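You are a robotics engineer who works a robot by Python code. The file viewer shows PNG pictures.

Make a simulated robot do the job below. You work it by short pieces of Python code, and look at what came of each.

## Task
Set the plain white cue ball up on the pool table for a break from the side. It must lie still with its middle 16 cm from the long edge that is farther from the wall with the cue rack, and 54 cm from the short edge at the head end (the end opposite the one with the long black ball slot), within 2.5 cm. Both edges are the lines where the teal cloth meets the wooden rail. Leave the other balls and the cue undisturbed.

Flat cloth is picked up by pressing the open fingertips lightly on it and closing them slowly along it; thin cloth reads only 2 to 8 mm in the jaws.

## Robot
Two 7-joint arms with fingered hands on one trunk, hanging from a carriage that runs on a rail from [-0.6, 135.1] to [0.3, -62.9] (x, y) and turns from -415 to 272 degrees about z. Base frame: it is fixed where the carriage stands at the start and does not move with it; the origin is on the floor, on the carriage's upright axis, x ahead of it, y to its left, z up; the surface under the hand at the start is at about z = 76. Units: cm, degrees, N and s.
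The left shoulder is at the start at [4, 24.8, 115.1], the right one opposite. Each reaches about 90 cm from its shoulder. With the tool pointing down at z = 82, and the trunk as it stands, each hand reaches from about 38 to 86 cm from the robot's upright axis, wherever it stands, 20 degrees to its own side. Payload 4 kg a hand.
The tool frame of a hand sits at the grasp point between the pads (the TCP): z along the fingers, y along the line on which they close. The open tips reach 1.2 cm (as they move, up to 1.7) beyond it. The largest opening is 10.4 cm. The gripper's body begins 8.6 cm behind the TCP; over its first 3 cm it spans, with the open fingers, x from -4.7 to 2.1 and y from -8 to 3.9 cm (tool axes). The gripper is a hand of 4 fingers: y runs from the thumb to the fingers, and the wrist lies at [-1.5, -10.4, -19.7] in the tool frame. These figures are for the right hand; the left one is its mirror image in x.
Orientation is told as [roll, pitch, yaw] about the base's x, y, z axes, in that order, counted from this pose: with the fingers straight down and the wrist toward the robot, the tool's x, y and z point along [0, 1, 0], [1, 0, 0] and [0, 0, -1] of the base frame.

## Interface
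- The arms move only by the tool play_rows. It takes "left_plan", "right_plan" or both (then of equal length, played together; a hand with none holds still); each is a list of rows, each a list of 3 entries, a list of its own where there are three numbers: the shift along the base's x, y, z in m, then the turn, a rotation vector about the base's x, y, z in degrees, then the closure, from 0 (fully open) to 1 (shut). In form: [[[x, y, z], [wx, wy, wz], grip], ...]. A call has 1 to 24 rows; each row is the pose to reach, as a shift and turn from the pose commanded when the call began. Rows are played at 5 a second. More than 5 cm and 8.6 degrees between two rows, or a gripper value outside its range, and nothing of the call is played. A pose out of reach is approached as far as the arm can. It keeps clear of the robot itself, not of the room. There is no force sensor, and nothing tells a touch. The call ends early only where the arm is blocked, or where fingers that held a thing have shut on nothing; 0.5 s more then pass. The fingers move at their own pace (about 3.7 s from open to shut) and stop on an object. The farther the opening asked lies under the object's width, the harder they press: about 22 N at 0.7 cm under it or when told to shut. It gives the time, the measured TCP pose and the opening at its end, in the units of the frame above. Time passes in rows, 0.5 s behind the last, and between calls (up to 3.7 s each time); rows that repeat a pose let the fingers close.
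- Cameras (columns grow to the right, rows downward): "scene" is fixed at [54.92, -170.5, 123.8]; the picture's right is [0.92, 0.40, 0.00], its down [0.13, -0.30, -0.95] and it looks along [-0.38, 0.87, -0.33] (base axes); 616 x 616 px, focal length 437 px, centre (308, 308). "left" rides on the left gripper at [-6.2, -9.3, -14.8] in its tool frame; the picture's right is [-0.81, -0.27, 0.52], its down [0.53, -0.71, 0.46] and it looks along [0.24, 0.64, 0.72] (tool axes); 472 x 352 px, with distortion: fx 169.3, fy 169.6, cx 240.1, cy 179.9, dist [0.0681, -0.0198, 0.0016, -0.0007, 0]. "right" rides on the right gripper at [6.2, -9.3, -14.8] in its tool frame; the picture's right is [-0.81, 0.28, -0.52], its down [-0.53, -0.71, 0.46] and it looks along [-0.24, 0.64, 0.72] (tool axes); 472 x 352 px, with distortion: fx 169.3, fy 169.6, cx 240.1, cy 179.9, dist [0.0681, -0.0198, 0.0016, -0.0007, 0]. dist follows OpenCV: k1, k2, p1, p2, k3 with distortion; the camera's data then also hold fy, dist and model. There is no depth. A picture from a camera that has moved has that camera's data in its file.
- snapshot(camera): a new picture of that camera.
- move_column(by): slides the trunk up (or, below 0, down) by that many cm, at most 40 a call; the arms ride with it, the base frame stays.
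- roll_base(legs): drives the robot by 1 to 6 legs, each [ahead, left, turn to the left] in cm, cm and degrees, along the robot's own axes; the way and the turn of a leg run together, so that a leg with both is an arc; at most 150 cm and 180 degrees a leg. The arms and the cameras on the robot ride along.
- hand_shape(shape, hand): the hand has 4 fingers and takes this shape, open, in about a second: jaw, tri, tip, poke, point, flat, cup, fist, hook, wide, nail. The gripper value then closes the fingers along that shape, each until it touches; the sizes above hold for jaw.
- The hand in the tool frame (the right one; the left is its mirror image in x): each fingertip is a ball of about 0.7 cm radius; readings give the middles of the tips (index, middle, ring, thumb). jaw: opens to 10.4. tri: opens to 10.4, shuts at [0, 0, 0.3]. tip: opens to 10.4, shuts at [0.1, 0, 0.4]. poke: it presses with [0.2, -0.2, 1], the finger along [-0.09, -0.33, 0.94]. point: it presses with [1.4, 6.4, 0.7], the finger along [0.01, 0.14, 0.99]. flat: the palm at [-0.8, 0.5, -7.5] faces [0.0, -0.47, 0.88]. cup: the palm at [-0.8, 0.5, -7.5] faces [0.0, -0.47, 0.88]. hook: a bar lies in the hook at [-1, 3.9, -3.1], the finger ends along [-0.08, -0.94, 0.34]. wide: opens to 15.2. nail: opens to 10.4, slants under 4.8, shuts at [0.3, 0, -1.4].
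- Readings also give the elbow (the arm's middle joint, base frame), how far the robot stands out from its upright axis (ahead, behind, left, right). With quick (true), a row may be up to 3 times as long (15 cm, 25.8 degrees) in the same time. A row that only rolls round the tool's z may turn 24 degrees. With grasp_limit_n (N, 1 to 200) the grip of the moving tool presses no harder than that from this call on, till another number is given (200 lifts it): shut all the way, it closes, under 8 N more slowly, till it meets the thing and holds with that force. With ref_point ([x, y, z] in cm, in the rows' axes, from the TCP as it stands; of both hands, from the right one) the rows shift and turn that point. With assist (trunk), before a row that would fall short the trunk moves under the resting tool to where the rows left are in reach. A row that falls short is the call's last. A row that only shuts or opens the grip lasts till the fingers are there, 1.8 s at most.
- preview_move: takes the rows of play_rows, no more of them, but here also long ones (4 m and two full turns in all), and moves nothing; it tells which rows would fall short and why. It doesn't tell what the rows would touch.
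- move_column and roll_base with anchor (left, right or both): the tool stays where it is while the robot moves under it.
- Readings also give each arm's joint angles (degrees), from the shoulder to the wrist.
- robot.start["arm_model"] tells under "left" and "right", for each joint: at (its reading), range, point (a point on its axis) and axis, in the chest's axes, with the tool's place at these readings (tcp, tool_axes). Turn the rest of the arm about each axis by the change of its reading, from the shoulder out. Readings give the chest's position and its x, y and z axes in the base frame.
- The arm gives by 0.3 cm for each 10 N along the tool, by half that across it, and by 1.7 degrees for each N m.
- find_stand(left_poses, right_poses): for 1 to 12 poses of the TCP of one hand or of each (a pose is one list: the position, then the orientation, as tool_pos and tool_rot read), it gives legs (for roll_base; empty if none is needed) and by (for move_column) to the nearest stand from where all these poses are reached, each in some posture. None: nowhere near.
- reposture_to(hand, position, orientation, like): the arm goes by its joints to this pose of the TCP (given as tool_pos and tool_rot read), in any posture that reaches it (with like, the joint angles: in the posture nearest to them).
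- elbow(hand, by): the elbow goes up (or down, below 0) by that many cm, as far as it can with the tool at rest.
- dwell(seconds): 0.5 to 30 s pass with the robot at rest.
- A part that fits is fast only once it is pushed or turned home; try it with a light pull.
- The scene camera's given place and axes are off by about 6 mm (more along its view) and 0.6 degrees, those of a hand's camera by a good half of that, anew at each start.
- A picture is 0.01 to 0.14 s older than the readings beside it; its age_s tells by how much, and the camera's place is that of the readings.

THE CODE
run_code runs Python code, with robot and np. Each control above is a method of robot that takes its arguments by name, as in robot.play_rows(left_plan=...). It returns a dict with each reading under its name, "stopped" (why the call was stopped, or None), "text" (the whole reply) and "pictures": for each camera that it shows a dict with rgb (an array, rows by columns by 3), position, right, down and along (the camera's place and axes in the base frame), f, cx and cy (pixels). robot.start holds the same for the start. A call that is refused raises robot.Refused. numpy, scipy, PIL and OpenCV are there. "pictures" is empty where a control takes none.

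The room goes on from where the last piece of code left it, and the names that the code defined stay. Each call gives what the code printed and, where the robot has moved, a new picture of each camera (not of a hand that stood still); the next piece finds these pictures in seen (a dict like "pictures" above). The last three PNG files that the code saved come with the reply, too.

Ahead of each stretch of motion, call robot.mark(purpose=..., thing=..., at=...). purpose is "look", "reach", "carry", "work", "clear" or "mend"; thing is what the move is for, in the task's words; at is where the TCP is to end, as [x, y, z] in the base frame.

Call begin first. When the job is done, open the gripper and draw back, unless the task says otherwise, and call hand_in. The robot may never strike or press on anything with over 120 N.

Request:
begin()

```text
The code runs in /workdir/runs/start0.
clock: 0.0
left_tool_pos: [47.18, 21.13, 98.43]
left_tool_rot: [0.0, 0.1, 0.0]
left_finger_gap: 10.36
left_shape: jaw
left_fingertips: [[-0.64, 5.77, 0.29], [1.16, 5.89, 0.33], [2.79, 6.0, 0.1], [-0.04, -5.97, 0.28]]
left_joint angles: [29.1, 26.6, -14.7, 132.5, 25.7, -114.7, 31.1]
left_elbow: [20.87, 38.59, 90.86]
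right_tool_pos: [56.35, -23.08, 108.5]
right_tool_rot: [0.1, 0.1, 0.0]
right_finger_gap: 10.38
right_shape: jaw
right_fingertips: [[0.61, 5.75, 0.29], [-1.09, 5.97, 0.35], [-2.81, 5.87, 0.04], [0.04, -5.95, 0.2]]
right_joint angles: [62.1, 40.8, -33.3, 110.2, 49.0, -105.4, 39.6]
right_elbow: [27.92, -44.84, 105.58]
trunk travel left (down, up): [-43.3, 33.0]
robot x, y, heading: [0.07, -0.32, -0.0]
stands out: [63.8, 9.4, 45.9, 53.0]
chest position: [-0.01, -0.01, 115.19]
chest axes: [[1.0, 0.0, 0.0], [0.0, 1.0, 0.0], [0.0, 0.0, 1.0]]
at 0 s; pictures: scene, right, left
```

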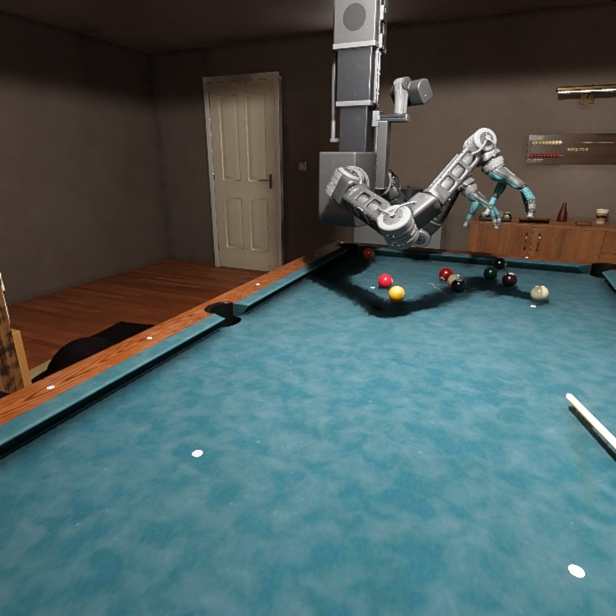

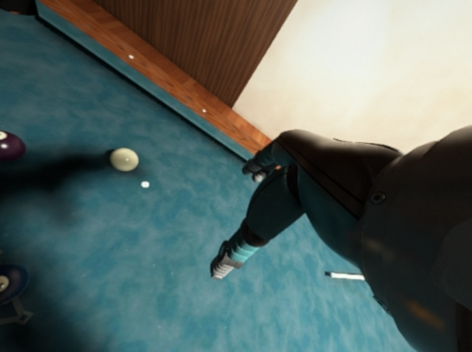

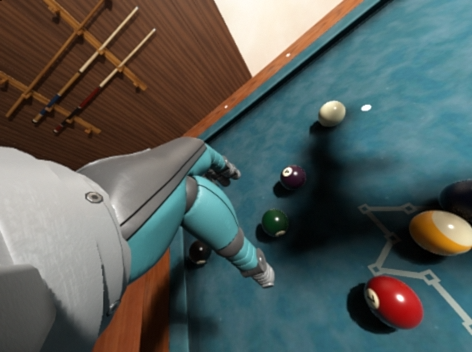

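```python
from PIL import Image
import cv2
S=robot.start
print(S.keys())
P=S['pictures']
for k,p in P.items():
    print(k,{a:(b if a!='rgb' else b.shape) for a,b in p.items()})
    im=Image.fromarray(p['rgb']); s=2 if k=='scene' else 3
    im.resize((im.width*s,im.height*s),Image.LANCZOS).save(f'{k}0.png')
print(S['arm_model'])
```

```text
dict_keys(['stopped', 'text', 'clock', 'left_tool_pos', 'left_tool_rot', 'left_finger_gap', 'left_shape', 'left_fingertips', 'left_joint angles', 'left_elbow', 'right_tool_pos', 'right_tool_rot', 'right_finger_gap', 'right_shape', 'right_fingertips', 'right_joint angles', 'right_elbow', 'trunk travel left (down, up)', 'robot x, y, heading', 'stands out', 'chest position', 'chest axes', 'pictures', 'arm_model'])
scene {'position': array([  54.92, -170.5 ,  123.8 ]), 'right': array([0.9166, 0.3999, 0.    ]), 'down': array([ 0.1305, -0.2992, -0.9452]), 'along': array([-0.378 ,  0.8664, -0.3264]), 'f': 437.1, 'cx': 308.0, 'cy': 308.0, 'age_s': 0.108, 'rgb': (616, 616, 3)}
right {'position': array([ 47.11, -17.02, 123.2 ]), 'right': array([ 0.2761, -0.8102,  0.517 ]), 'down': array([-0.7129, -0.5334, -0.4554]), 'along': array([ 0.6448, -0.2428, -0.7248]), 'f': 169.3, 'cx': 240.1, 'cy': 179.9, 'fy': 169.6, 'dist': array([ 0.0681, -0.0198,  0.0016, -0.0007,  0.    ]), 'model': 'radial', 'age_s': 0.047, 'rgb': (352, 472, 3)}
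left {'position': array([ 37.98,  15.01, 113.1 ]), 'right': array([-0.2732, -0.8109, -0.5175]), 'down': array([-0.7145,  0.5312, -0.4553]), 'along': array([ 0.6441,  0.2453, -0.7245]), 'f': 169.3, 'cx': 240.1, 'cy': 179.9, 'fy': 169.6, 'dist': array([ 0.0681, -0.0198,  0.0016, -0.0007,  0.    ]), 'model': 'radial', 'age_s': 0.041, 'rgb': (352, 472, 3)}
{'left': {'at': [29.12, 26.57, -14.68, 132.53, 25.69, -114.74, 31.12], 'range': [[-66.0, 170.0], [-23.0, 147.0], [-147.0, 147.0], [2.0, 144.0], [-164.0, 164.0], [-115.0, 115.0], [-172.0, 172.0]], 'point': [[4.0, 17.65, 0.0], [4.0, 24.83, 0.0], [8.24, 29.18, -7.6], [20.89, 38.64, -24.21], [27.9, 33.91, -16.18], [36.73, 22.69, 2.99], [40.04, 22.69, -1.4]], 'axis': [[0.0, -1.0, 0.0], [0.8736, 0.0, 0.4867], [-0.4353, -0.4472, 0.7813], [-0.0108, -0.8652, -0.5012], [-0.3691, 0.4693, -0.8022], [-0.4126, -0.8562, -0.311], [-0.6018, -0.0001, 0.7986]], 'slides': [False, False, False, False, False, False, False], 'tcp': [47.17, 21.19, -16.73], 'tool_axes': [[-0.0002, 1.0, -0.0001], [1.0, 0.0002, 0.0], [0.0, -0.0001, -1.0]]}, 'right': {'at': [62.1, 40.82, -33.27, 110.21, 49.01, -105.35, 39.63], 'range': [[-66.0, 170.0], [-23.0, 147.0], [-147.0, 147.0], [2.0, 144.0], [-164.0, 164.0], [-115.0, 115.0], [-172.0, 172.0]], 'point': [[4.0, -17.65, 0.0], [4.0, -24.83, 0.0], [10.51, -31.19, -3.45], [27.88, -44.76, -9.73], [35.44, -39.29, -2.74], [45.8, -24.58, 12.99], [49.11, -24.57, 8.6]], 'axis': [[0.0, -1.0, 0.0], [-0.468, 0.0, -0.8837], [0.6688, -0.6537, -0.3541], [-0.2264, -0.6327, 0.7406], [0.4335, 0.6154, 0.6583], [0.5099, -0.7698, 0.3839], [0.6017, 0.0003, -0.7987]], 'slides': [False, False, False, False, False, False, False], 'tcp': [56.24, -23.07, -6.73], 'tool_axes': [[-0.0007, 1.0, -0.0001], [1.0, 0.0007, -0.0001], [-0.0001, -0.0001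, -1.0]]}}
at 0 s; pictures: scene0.png, right0.png, left0.png
```

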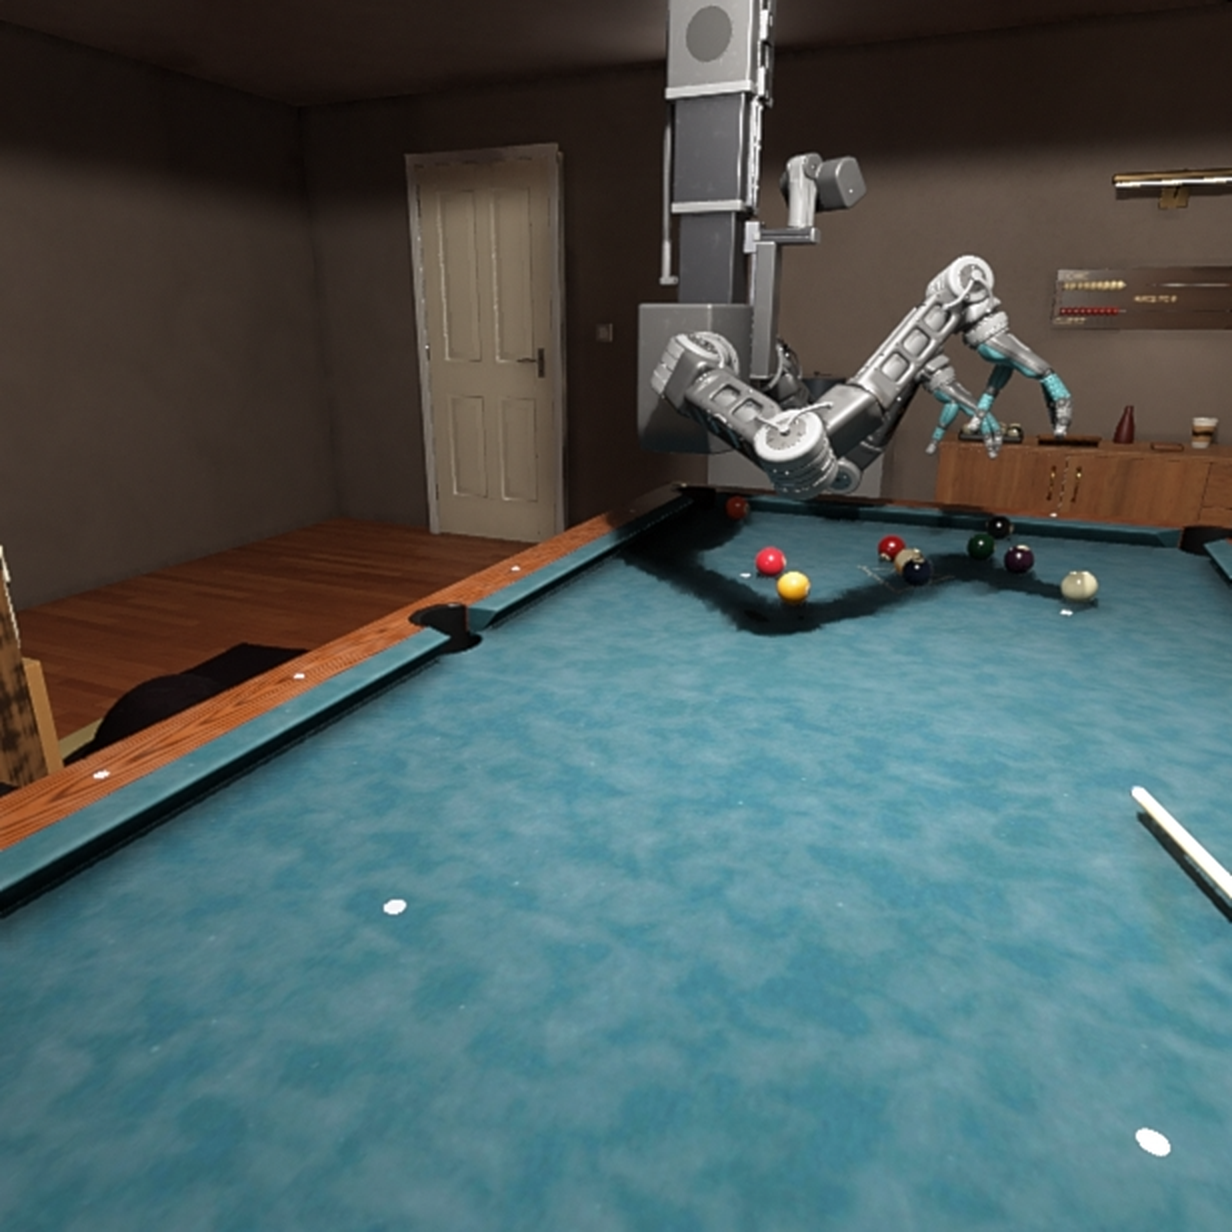

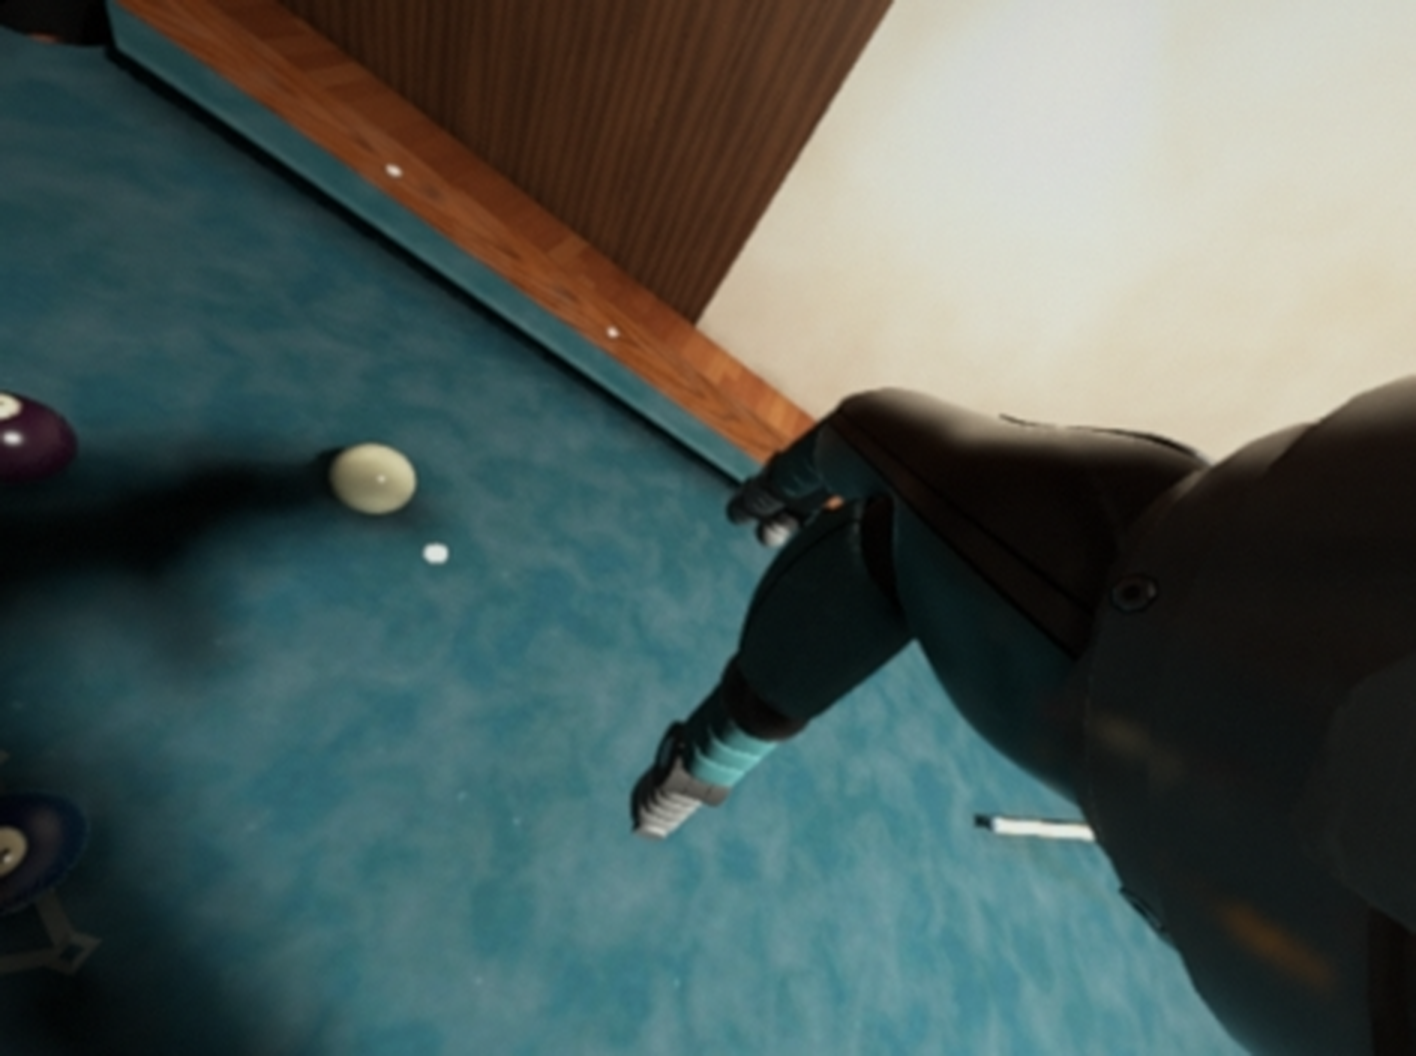

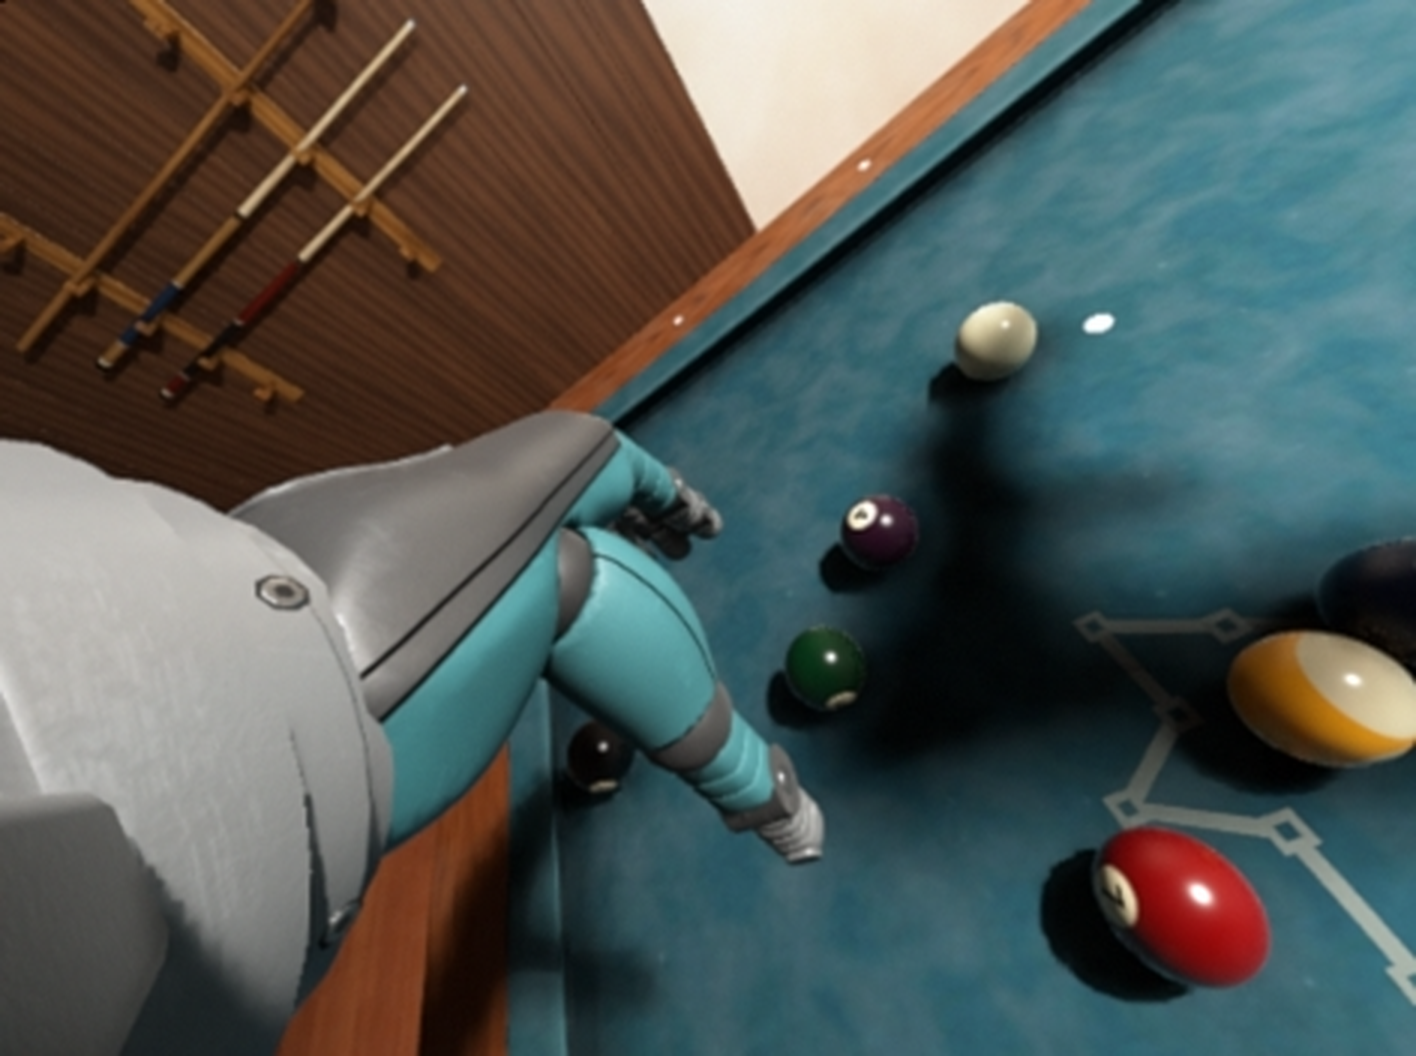

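```python
def ray(p,u,v):
    fx=p['f'];fy=p.get('fy',fx)
    if 'dist' in p:
        K=np.array([[fx,0,p['cx']],[0,fy,p['cy']],[0,0,1.]])
        x,y=cv2.undistortPointsIter(np.array([[[u,v]]],float),K,np.array(p['dist'],float),None,None,(3,100,1e-9))[0,0]
    else: x=(u-p['cx'])/fx;y=(v-p['cy'])/fy
    d=x*np.array(p['right'])+y*np.array(p['down'])+np.array(p['along'])
    return np.array(p['position'],float),d/np.linalg.norm(d)
def onz(p,u,v,z):
    o,d=ray(p,u,v);return o+d*(z-o[2])/d[2]
def proj(p,X):
    X=np.atleast_2d(X)-p['position'];R=np.array([p['right'],p['down'],p['along']]);c=X@R.T
    fx=p['f'];fy=p.get('fy',fx);K=np.array([[fx,0,p['cx']],[0,fy,p['cy']],[0,0,1.]])
    return cv2.projectPoints(c.astype(float),np.zeros(3),np.zeros(3),K,np.array(p.get('dist',np.zeros(5)),float))[0][:,0]
def tri(rs):
    A=np.zeros((3,3));b=np.zeros(3)
    for o,d in rs:
        M=np.eye(3)-np.outer(d,d);A+=M;b+=M@o
    X=np.linalg.solve(A,b)
    return X,[round(float(np.linalg.norm(np.cross(X-o,d))),2) for o,d in rs]
np.set_printoptions(precision=2,suppress=True)
sc,R0,L0=P['scene'],P['right'],P['left']
def q(u,v,s): return (u+.5)/s-.5,(v+.5)/s-.5
print('ball',tri([ray(sc,*q(1079,587,2)),ray(R0,*q(373,479,3)),ray(L0,*q(996,341,3))]))
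print('ball',tri([ray(R0,*q(373,479,3)),ray(L0,*q(996,341,3))]))
print('spot',tri([ray(sc,*q(1066,612,2)),ray(R0,*q(435,553,3)),ray(L0,*q(1098,323,3))]))
print('spot',tri([ray(R0,*q(435,553,3)),ray(L0,*q(1098,323,3))]))
print('diamond',tri([ray(R0,*q(394,171,3)),ray(L0,*q(864,165,3))]))
print('diamond',tri([ray(R0,*q(394,171,3)),ray(L0,*q(678,320,3))]))
print('diamond',tri([ray(R0,*q(612,332,3)),ray(L0,*q(864,165,3))]))
for n,(u,v),z in [('spot1',(394,906),76),('spot2',(1152,1141),76),('spot3',(1066,612),76),('spot4',(746,575),76),('d1',(101,774),80),('d2',(299,676),80),('d3',(515,568),80),('e1',(0,853),80),('e2',(420,630),80),('e3',(480,604),80),('e4',(680,495),80),('pocket',(445,615),80),('far1',(740,497),80),('far2',(1180,531),80),('cuetip',(1137,792),77),('cue',(1232,885),77)]:
    print(n,onz(sc,*q(u,v,2),z))
for u,v in [(510,760),(510,1050),(600,405),(1090,5)]: print(onz(L0,*q(u,v,3),80))
im=Image.fromarray(sc['rgb']).crop((300,220,616,330));im.resize((316*5,550),Image.BICUBIC).save('a.png')
```

```text
ball (array([70.97, -1.28, 78.17]), [0.2, 0.35, 0.2])
ball (array([70.86, -1.26, 78.47]), [0.25, 0.25])
spot (array([69.11, -8.11, 75.29]), [0.22, 0.31, 0.11])
spot (array([69.17, -8.1 , 75.4 ]), [0.21, 0.21])
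diamond (array([77.64,  3.08, 96.68]), [3.07, 3.07])
diamond (array([105.76,  20.97,  79.35]), [0.04, 0.04])
diamond (array([105.8 ,  -7.3 ,  79.45]), [0.14, 0.14])
spot1 [  12.45 -120.75   76.  ]
spot2 [  68.92 -120.65   76.  ]
spot3 [ 68.69 -10.9   76.  ]
spot4 [ 12.74 -10.93  76.  ]
d1 [ -24.   -119.65   80.  ]
d2 [-23.77 -91.94  80.  ]
d3 [-23.69 -36.75  80.  ]
e1 [ -19.5  -132.62   80.  ]
e2 [-19.84 -71.35  80.  ]
e3 [-18.29 -57.36  80.  ]
e4 [-19.09  39.94  80.  ]
pocket [-20.34 -64.17  80.  ]
far1 [-4.24 43.57 80.  ]
far2 [92.38 45.44 80.  ]
cuetip [ 72.5 -75.8  77. ]
cue [ 78.25 -90.36  77.  ]
[59.29 52.46 80.  ]
[40.55 52.16 80.  ]
[99.74 35.41 80.  ]
[ 99.96 -29.79  80.  ]
at 0 s; pictures: a.png
```

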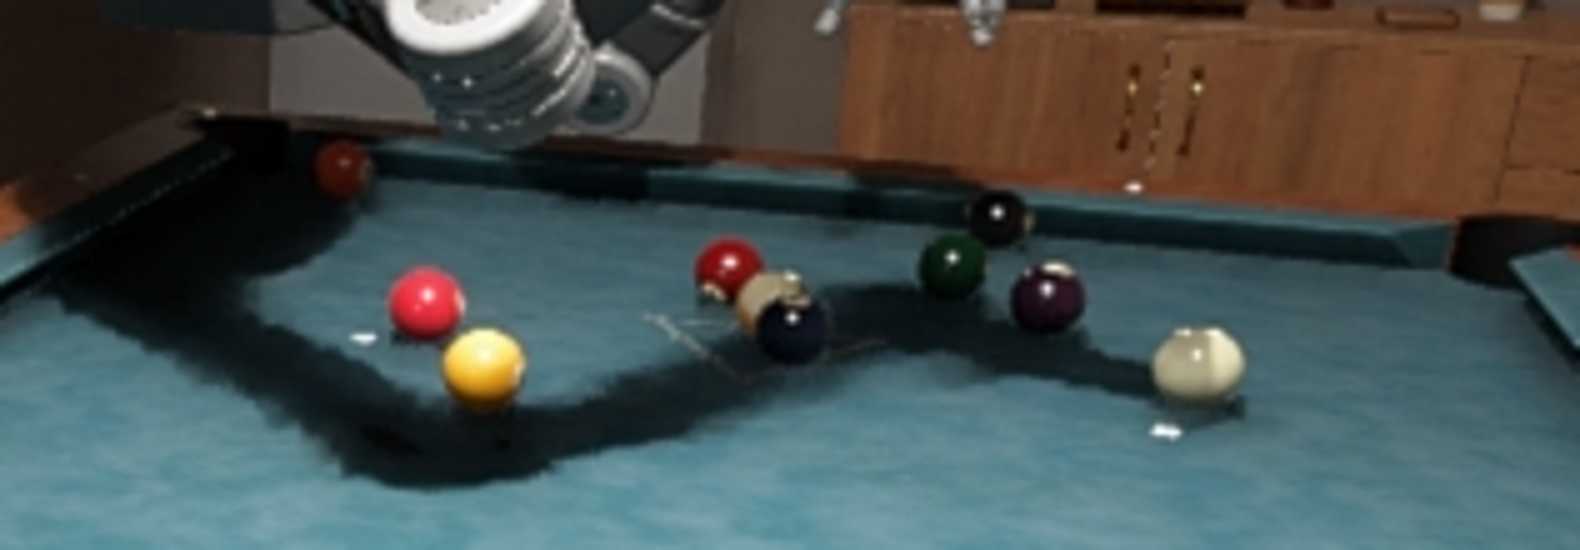

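```python
from scipy.optimize import least_squares
from scipy.ndimage import map_coordinates
def fitball(p,X0,r=2.86,show=None,mask=None):
    o=np.array(p['position']);d=X0-o;D=np.linalg.norm(d);d/=D;a=np.arcsin(r/D)
    ch=p['rgb'][...,0].astype(float)
    for it in range(3):
        e1=np.cross(d,[0,0,1.]);e1/=np.linalg.norm(e1);e2=np.cross(d,e1)
        pts=[]
        for th in np.arange(0,360,6):
            if mask and not mask(th): continue
            e=np.cos(np.radians(th))*e1+np.sin(np.radians(th))*e2
            aa=np.linspace(.7,1.3,61)*a
            uv=proj(p,o+50*(np.cos(aa)[:,None]*d+np.sin(aa)[:,None]*e))
            v=map_coordinates(ch,[uv[:,1],uv[:,0]],order=3)
            g=-np.gradient(v);i=g.argmax()
            if 2<i<58: pts.append(uv[i])
        rs=np.array([ray(p,*x)[1] for x in pts])
        def f(x):
            dd=d+x[0]*e1+x[1]*e2;dd/=np.linalg.norm(dd);return (np.arccos(rs@dd)-x[2])*p['f']
        s=least_squares(f,[0,0,a],loss='cauchy',f_scale=.3);d=d+s.x[0]*e1+s.x[1]*e2;d/=np.linalg.norm(d);a=s.x[2]
    if show:
        c=proj(p,o+50*d)[0];w=int(a*p['f']*3)+10;x0,y0=int(c[0])-w,int(c[1])-w;k=max(2,400//w)
        im=np.array(Image.fromarray(p['rgb']).crop((x0,y0,x0+2*w,y0+2*w)).resize((2*w*k,2*w*k),Image.BICUBIC))
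        e1=np.cross(d,[0,0,1.]);e1/=np.linalg.norm(e1);e2=np.cross(d,e1)
        for th in np.radians(np.arange(0,360,6)):
            u=proj(p,o+50*(np.cos(a)*d+np.sin(a)*(np.cos(th)*e1+np.sin(th)*e2)))[0]
            cv2.circle(im,(int((u[0]-x0+.5)*k),int((u[1]-y0+.5)*k)),1,(255,0,0),-1)
        Image.fromarray(im).save(show)
    return o,d,a,np.median(abs(s.fun))
B0=np.array([70.9,-1.27,78.3])
F=[fitball(p,B0,show=f'b{i}.png') for i,p in enumerate([sc,R0,L0])]
X,e=tri([f[:2] for f in F]);print(X,e)
for o,d,a,m in F: print('r',np.linalg.norm(X-o)*np.sin(a),'by size',o+d*2.8575/np.sin(a),m)
for pose in ([-3.7,-127,78.3,0,0,-72],[-3.7,-127,78.3,0,0,-90]):
    print(robot.find_stand(right_poses=[pose])['text'])
cur=np.array(S['right_tool_pos'])
print(robot.preview_move(right_plan=[[list((np.array([70.9,-1.27,87])-cur)/100),[0,0,0],0],[list((np.array([70.9,-1.27,78])-cur)/100),[0,0,0],0]])['text'])
```

```text
[70.91 -1.17 78.43] [0.13, 0.3, 0.19]
r 2.5849112570139643 by size [72.45 16.7  73.65] 0.26610903264146024
r 2.8408106764892973 by size [71.32 -1.12 78.3 ] 0.08978666575696122
r 2.9073886184996773 by size [70.22 -0.88 78.9 ] 0.09401853200132027
legs: [[0.21, -44.54, 0.0]]
by: 0.0
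legs: [[0.21, -44.54, 0.0]]
by: 0.0
every row is in reach
right fingertips at the last pose, as now bent (base frame): [[76.6, -0.7, 77.6], [76.7, -2.4, 77.5], [76.7, -4.1, 77.9], [64.9, -1.3, 77.7]]
at 0 s; pictures: scene, b0.png, b1.png, b2.png
```

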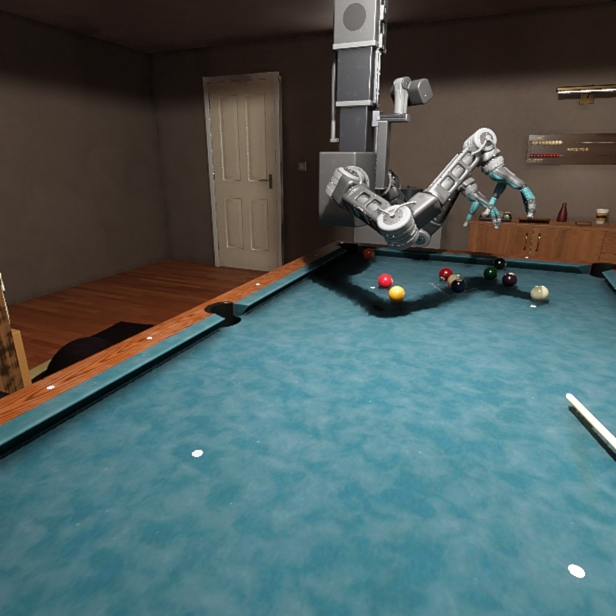

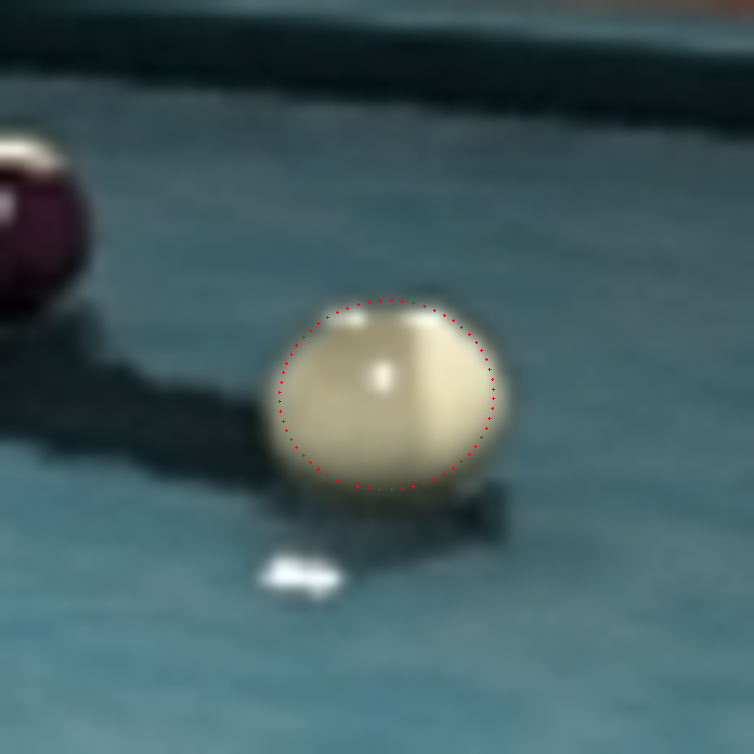

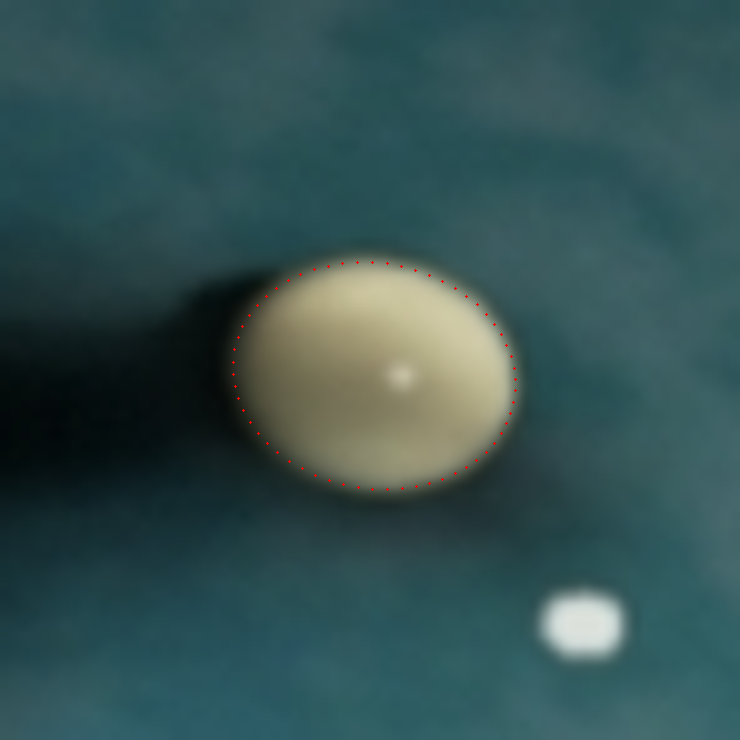

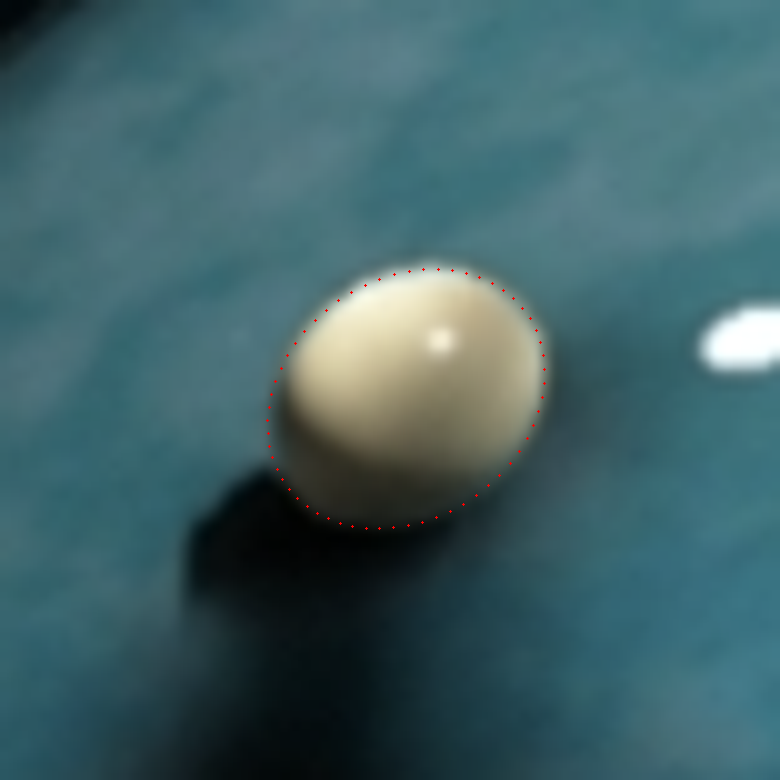

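```python
from scipy.spatial.transform import Rotation as Rot
from math import comb
def show(r,h='right'):
    print({k:r[k] for k in ['stopped','clock',h+'_tool_pos',h+'_tool_rot',h+'_finger_gap',h+'_fingertips',h+'_joint angles',h+'_elbow','left_elbow','left_tool_pos','chest position','robot x, y, heading'] if k in r})
def path(ctrl,n,rot=(0,0,0),g0=0,g1=None):
    g1=g0 if g1 is None else g1
    C=np.array([[0,0,0]]+[list(c) for c in ctrl],float);m=len(C)-1
    t=np.linspace(0,1,400);Bz=sum(comb(m,i)*(t**i*(1-t)**(m-i))[:,None]*C[i] for i in range(m+1))
    s=np.r_[0,np.cumsum(np.linalg.norm(np.diff(Bz,axis=0),axis=1))];s/=s[-1]
    rows=[]
    for k in range(1,n+1):
        u=.5-.5*np.cos(np.pi*k/n)
        rows.append([[float(np.interp(u,s,Bz[:,j]))/100 for j in range(3)],[float(u*x) for x in rot],float(g0+(g1-g0)*u)])
    return rows
ball=np.array([70.9,-1.15,78.5])
robot.mark(purpose='reach',thing='plain white cue ball',at=[70.9,-1.0,78.3])
r=robot.hand_shape(shape='tri',hand='right');show(r)
d=np.array([70.9,-1.0,85.5])-np.array(r['right_tool_pos'])
r=robot.play_rows(right_plan=path([d+[0,0,10],d],13,g0=0,g1=.15));show(r)
r1=r
for k in r['pictures']:
    im=Image.fromarray(r['pictures'][k]['rgb']);s=2 if k=='scene' else 3;im.resize((im.width*s,im.height*s),Image.LANCZOS).save(f'{k}1.png')
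```

```text
{'stopped': None, 'clock': 0.9, 'right_tool_pos': [56.35, -23.08, 108.5], 'right_tool_rot': [0.1, 0.1, 0.0], 'right_finger_gap': 10.23, 'right_fingertips': [[0.89, 5.79, 0.32], [-0.94, 5.91, 0.37], [-2.43, -0.75, -5.01], [0.04, -5.95, 0.2]], 'right_joint angles': [62.1, 40.8, -33.3, 110.2, 49.0, -105.4, 39.6], 'right_elbow': [27.92, -44.84, 105.58], 'left_elbow': [20.87, 38.59, 90.86], 'left_tool_pos': [47.18, 21.13, 98.43], 'chest position': [-0.01, -0.01, 115.19], 'robot x, y, heading': [0.07, -0.32, -0.0]}
{'stopped': None, 'clock': 4.0, 'right_tool_pos': [70.78, -0.92, 85.32], 'right_tool_rot': [0.1, 0.1, 0.1], 'right_finger_gap': 8.98, 'right_fingertips': [[0.83, 5.07, 0.52], [-0.93, 4.93, 0.41], [-2.5, -0.73, -5.69], [0.0, -4.7, 0.43]], 'right_joint angles': [61.8, 4.8, -56.5, 60.6, 24.3, -72.7, 45.6], 'right_elbow': [33.57, -24.82, 101.27], 'left_elbow': [20.87, 38.59, 90.86], 'left_tool_pos': [47.18, 21.13, 98.43], 'chest position': [-0.01, -0.01, 115.14], 'robot x, y, heading': [0.07, -0.32, -0.0]}
at 4 s; pictures: scene, right
```

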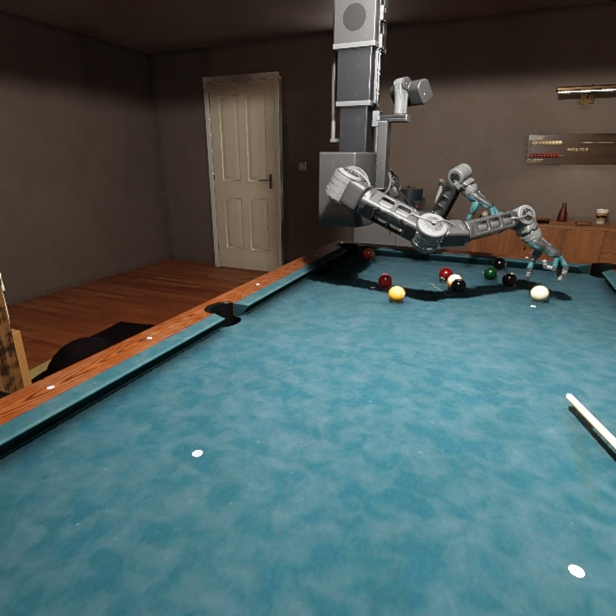

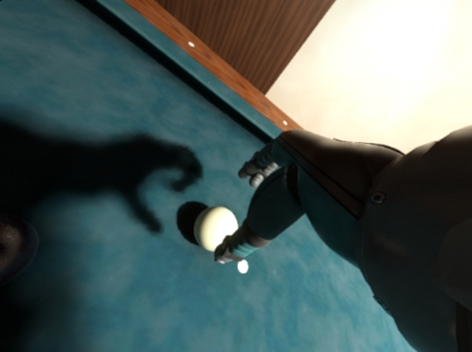

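```python
R1=seen['right'];sc1=seen['scene']
L1=robot.snapshot(camera='left')['pictures']['left']
f1=fitball(R1,ball,show='b1.png');fl=fitball(L1,ball,show='b2.png')
print(f1[0]+f1[1]*2.8575/np.sin(f1[2]),f1[3]); print(fl[0]+fl[1]*2.8575/np.sin(fl[2]),fl[3])
print(tri([f1[:2],F[1][:2],fl[:2],fitball(sc1,ball)[:2]]))
for z in (78.2,78.5,78.8):print(f1[0]+f1[1]*(z-f1[0][2])/f1[1][2])
def blob(p,u,v,w=5):
    u0,v0=int(round(u)),int(round(v))
    for _ in range(2):
        a=p['rgb'][v0-w:v0+w+1,u0-w:u0+w+1].astype(float).min(2)
        bg=np.median(np.r_[a[0],a[-1],a[:,0],a[:,-1]]);m=np.clip(a-(bg+.35*(a.max()-bg)),0,None)
        yy,xx=np.mgrid[-w:w+1,-w:w+1];u=u0+(m*xx).sum()/m.sum();v=v0+(m*yy).sum()/m.sum();u0,v0=int(round(u)),int(round(v))
    return u,v
print('spot',tri([ray(R1,*blob(R1,243,267,10)),ray(R0,*blob(R0,145,184,7)),ray(L0,*blob(L0,366,107,8)),ray(sc,*blob(sc,533,306,4))]))
print('dia',tri([ray(R1,*blob(R1,191,44)),ray(R0,*blob(R0,131,57)),ray(L0,*blob(L0,226,106,3))]))
print('dia',tri([ray(R1,*blob(R1,285,123,4)),ray(R0,*blob(R0,204,110)),ray(L0,*blob(L0,288,55,3))]))
im=Image.fromarray(L1['rgb']);im.resize((im.width*3,im.height*3),Image.LANCZOS).save('l1.png')
```

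```text
[73.92 -2.78 74.16] 0.4733959534304668
[70.2  -0.89 78.91] 0.10697694154591911
(array([71.1 , -1.23, 78.51]), [0.69, 0.09, 0.38, 0.43])
[72.01 -1.5  78.2 ]
[71.87 -1.4  78.5 ]
[71.73 -1.31 78.8 ]
spot (array([69.16, -8.18, 75.32]), [0.21, 0.28, 0.16, 0.31])
dia (array([105.44,  20.92,  79.73]), [0.28, 0.1, 0.21])
dia (array([105.6 ,  -7.29,  79.8 ]), [0.33, 0.03, 0.33])
at 4 s; pictures: b1.png, b2.png, l1.png
```

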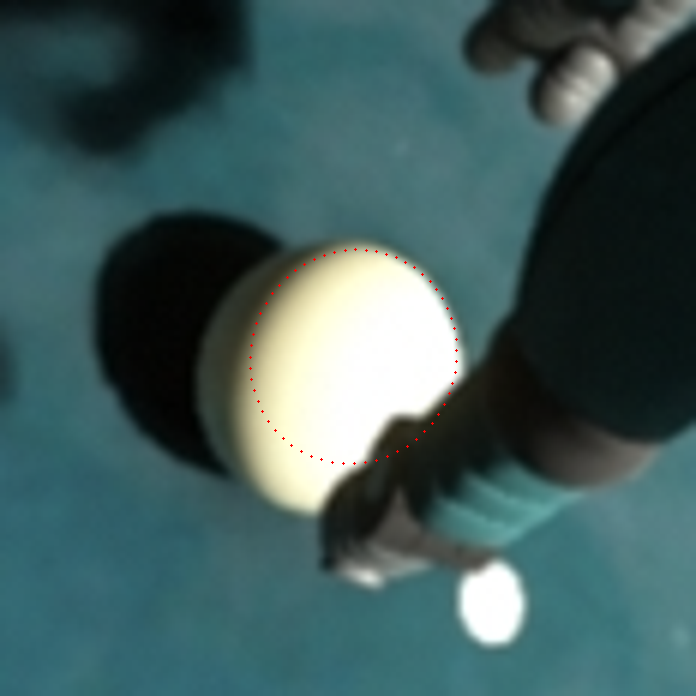

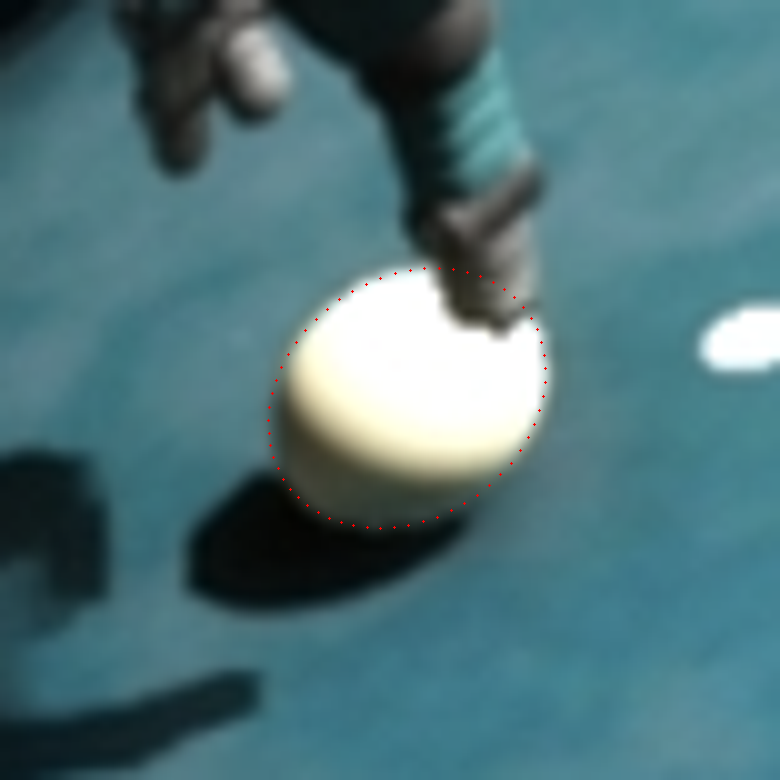

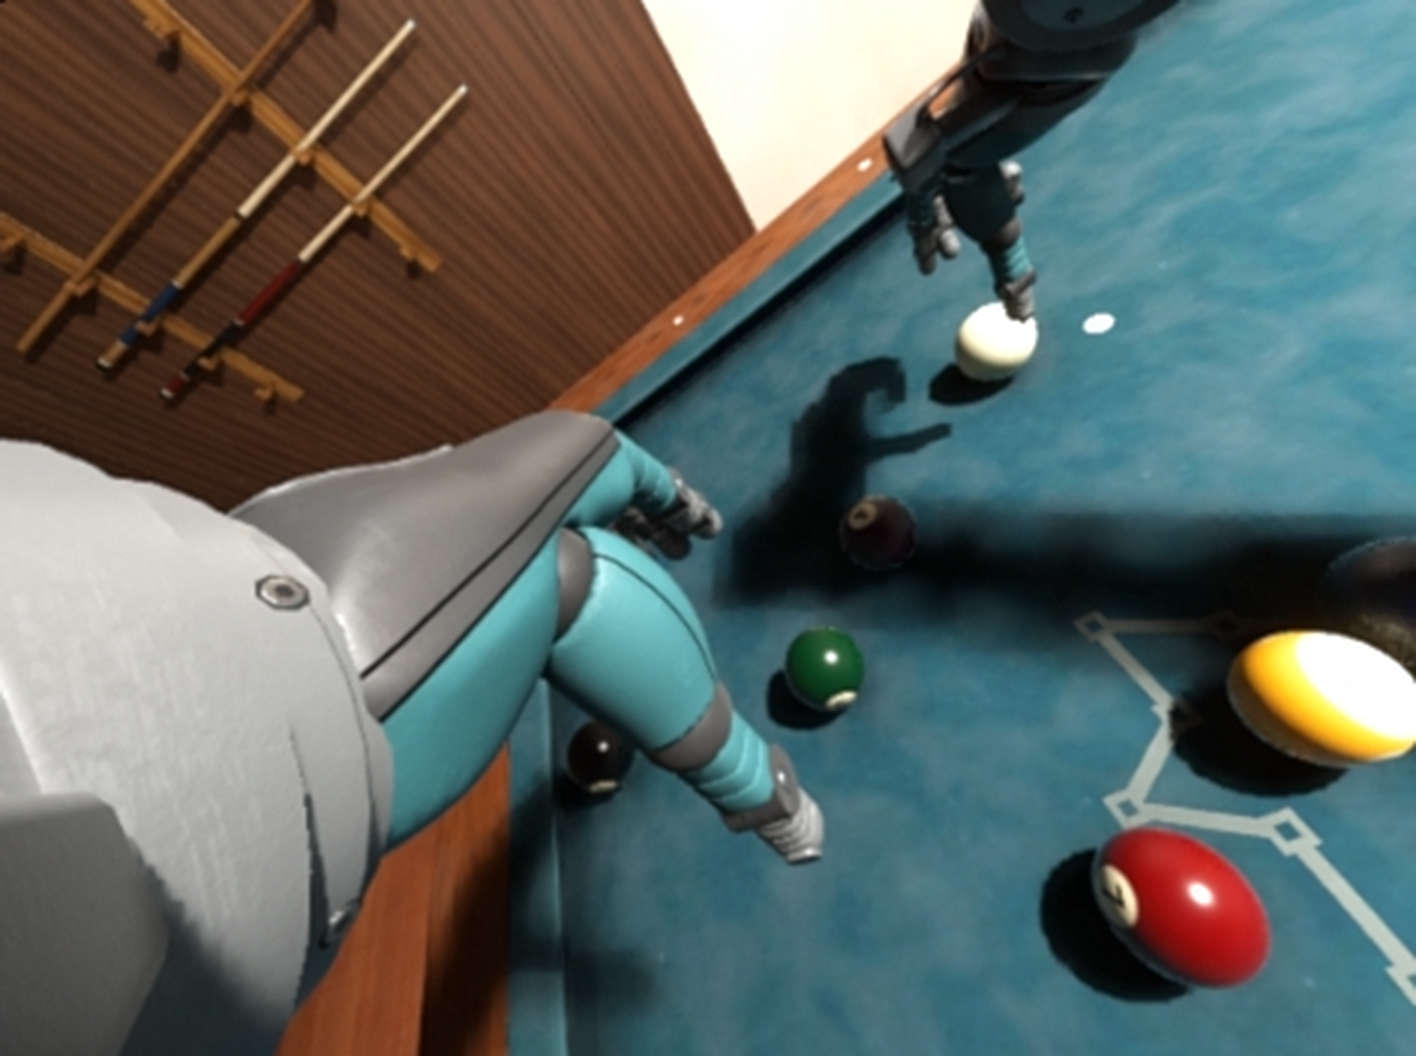

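```python
def cone(p,pts):
    rs=np.array([ray(p,*x)[1] for x in pts]);n=np.linalg.lstsq(rs,np.ones(len(rs)),rcond=None)[0]
    a=np.arccos(1/np.linalg.norm(n));d=n/np.linalg.norm(n)
    return np.array(p['position']),d,a,(np.arccos(rs@d)-a)*p['f']
c=proj(R1,f1[0]+50*f1[1])[0];w=58;k=6;x0,y0=int(c[0])-w,int(c[1])-w
pts=[(x0+u/k-.5,y0+v/k-.5) for u,v in [(355,243),(419,266),(456,320),(463,365),(305,512),(260,499),(225,470),(200,415),(198,360),(220,298),(280,250)]]
g=cone(R1,pts);print(g[3],g[0]+g[1]*2.8575/np.sin(g[2]))
print(tri([g[:2],F[1][:2],fl[:2],fitball(sc1,ball)[:2]]))
for z in (78.2,78.5,78.8):print(g[0]+g[1]*(z-g[0][2])/g[1][2])
T0=np.array([[0,1,0],[1,0,0],[0,0,-1.]]).T
def toolR(rot): return Rot.from_euler('xyz',rot,degrees=True).as_matrix()@T0
def tips(r,h='right'): return np.array(r[h+'_tool_pos'])+np.array(r[h+'_fingertips'])@toolR(r[h+'_tool_rot']).T
def over(p,X,box,k,name):
    im=np.array(Image.fromarray(p['rgb']).crop(box).resize(((box[2]-box[0])*k,(box[3]-box[1])*k),Image.BICUBIC))
    if X is not None:
        for u in proj(p,X): cv2.circle(im,(int((u[0]-box[0]+.5)*k),int((u[1]-box[1]+.5)*k)),3,(255,0,0),-1)
    Image.fromarray(im).save(name)
over(R1,tips(r1),(180,140,320,290),6,'a.png');over(L1,tips(r1),(280,40,380,140),8,'b.png');over(sc1,tips(r1),(500,230,590,320),8,'c.png')
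```

```text
[-0.68  0.3   0.24 -0.04 -0.26  0.06  0.14 -0.09 -0.06  0.37 -0.01] [70.81 -0.76 79.49]
(array([70.98, -1.14, 78.43]), [0.29, 0.24, 0.24, 0.29])
[71.38 -1.14 78.2 ]
[71.24 -1.05 78.5 ]
[71.11 -0.96 78.8 ]
at 4 s; pictures: a.png, b.png, c.png
```

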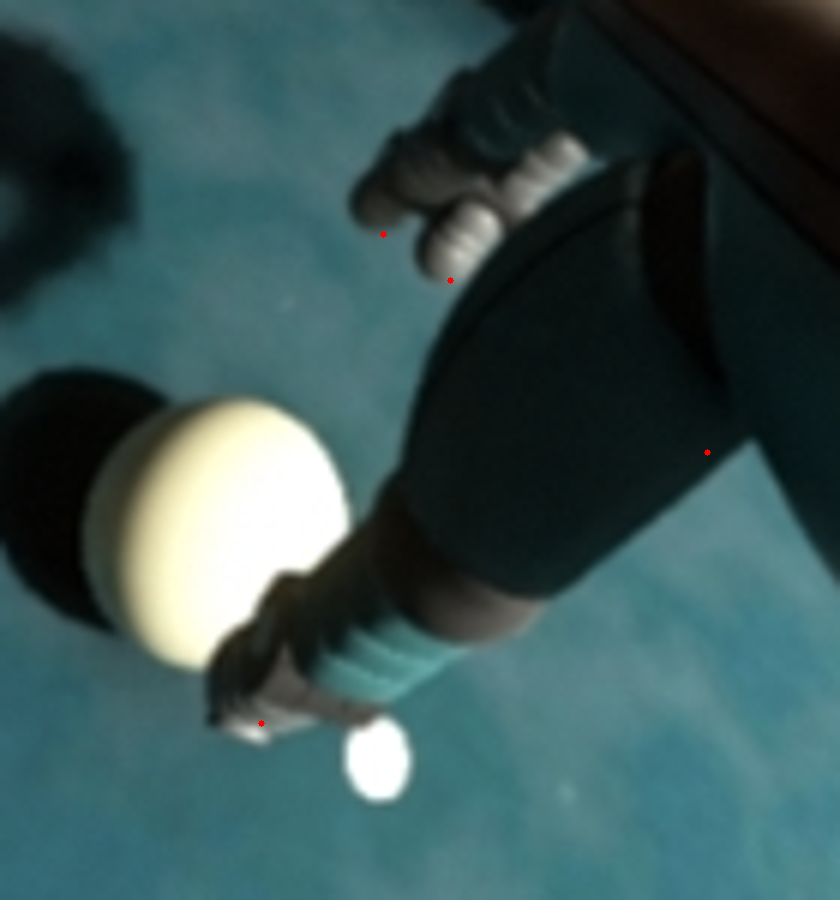

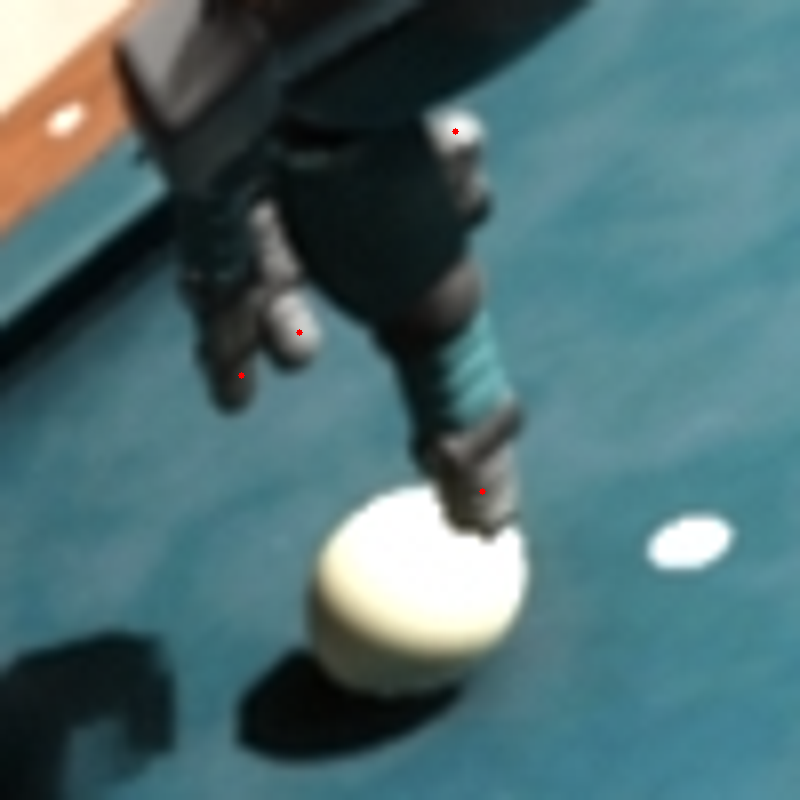

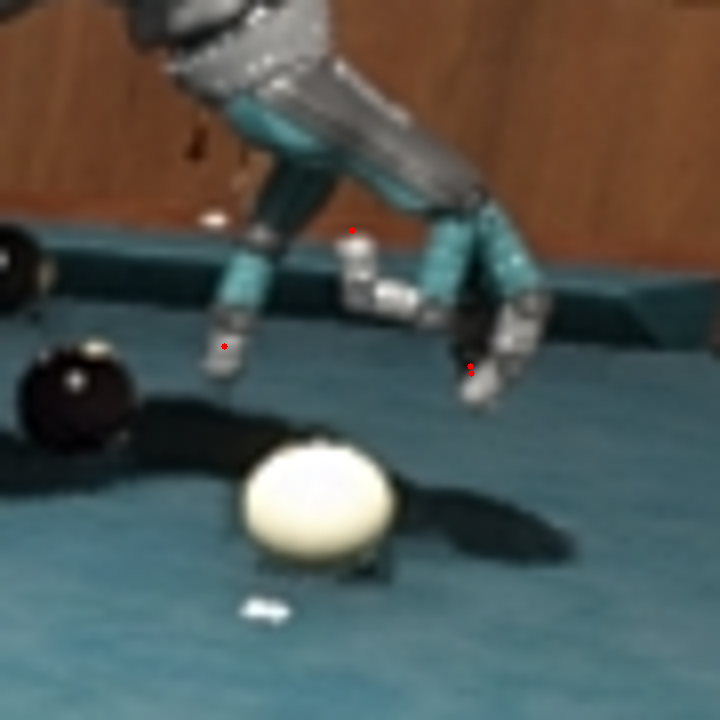

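```python
robot.mark(purpose='reach',thing='plain white cue ball',at=[70.8,-1.1,78.5])
rows=path([[-.05,-.15,-6.85]],6,g0=.15,g1=.27)
rows+=[[rows[-1][0],[0,0,0],.75]]
r=robot.play_rows(right_plan=rows,grasp_limit_n=12);show(r);r2=r;print(r['text'])
R2=r['pictures']['right'] if 'right' in r['pictures'] else robot.snapshot(camera='right')['pictures']['right']
sc2=robot.snapshot(camera='scene')['pictures']['scene'];L2=robot.snapshot(camera='left')['pictures']['left']
over(R2,tips(r2),(180,140,320,290),6,'a.png');over(L2,tips(r2),(280,60,380,160),8,'b.png');over(sc2,tips(r2),(500,240,590,330),8,'c.png')
```

```text
{'stopped': None, 'clock': 7.5, 'right_tool_pos': [70.78, -1.16, 78.65], 'right_tool_rot': [0.1, 0.1, 0.0], 'right_finger_gap': 2.37, 'right_fingertips': [[0.8, 1.48, 0.31], [-0.87, 1.39, 0.19], [-2.47, -0.75, -5.84], [0.19, -1.27, 0.07]], 'right_joint angles': [57.5, 3.5, -57.9, 55.3, 21.1, -65.2, 46.6], 'right_elbow': [32.08, -24.32, 98.99], 'left_elbow': [20.87, 38.59, 90.86], 'left_tool_pos': [47.18, 21.13, 98.43], 'chest position': [-0.01, -0.01, 115.14], 'robot x, y, heading': [0.07, -0.32, -0.0]}
clock: 7.5
left_tool_pos: [47.18, 21.13, 98.43]
left_tool_rot: [0.0, 0.1, 0.0]
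left_finger_gap: 10.36
left_shape: jaw
left_fingertips: [[-0.64, 5.77, 0.29], [1.16, 5.89, 0.33], [2.79, 6.0, 0.1], [-0.04, -5.97, 0.28]]
left_joint angles: [29.2, 26.5, -14.7, 132.5, 25.7, -114.8, 31.1]
left_elbow: [20.87, 38.59, 90.86]
right_tool_pos: [70.78, -1.16, 78.65]
right_tool_rot: [0.1, 0.1, 0.0]
right_finger_gap: 2.37
right_shape: tri
right_fingertips: [[0.8, 1.48, 0.31], [-0.87, 1.39, 0.19], [-2.47, -0.75, -5.84], [0.19, -1.27, 0.07]]
right_joint angles: [57.5, 3.5, -57.9, 55.3, 21.1, -65.2, 46.6]
right_elbow: [32.08, -24.32, 98.99]
right joints allow a turn about the tool's z of: [40.0, -60.0]
trunk travel left (down, up): [-43.3, 33.0]
robot x, y, heading: [0.07, -0.32, -0.0]
stands out: [76.2, 9.4, 45.8, 32.5]
chest position: [-0.01, -0.01, 115.14]
chest axes: [[1.0, 0.0, 0.0], [0.0, 1.0, 0.0], [0.0, 0.0, 1.0]]
at 8 s; pictures: scene, right, a.png, b.png, c.png
```

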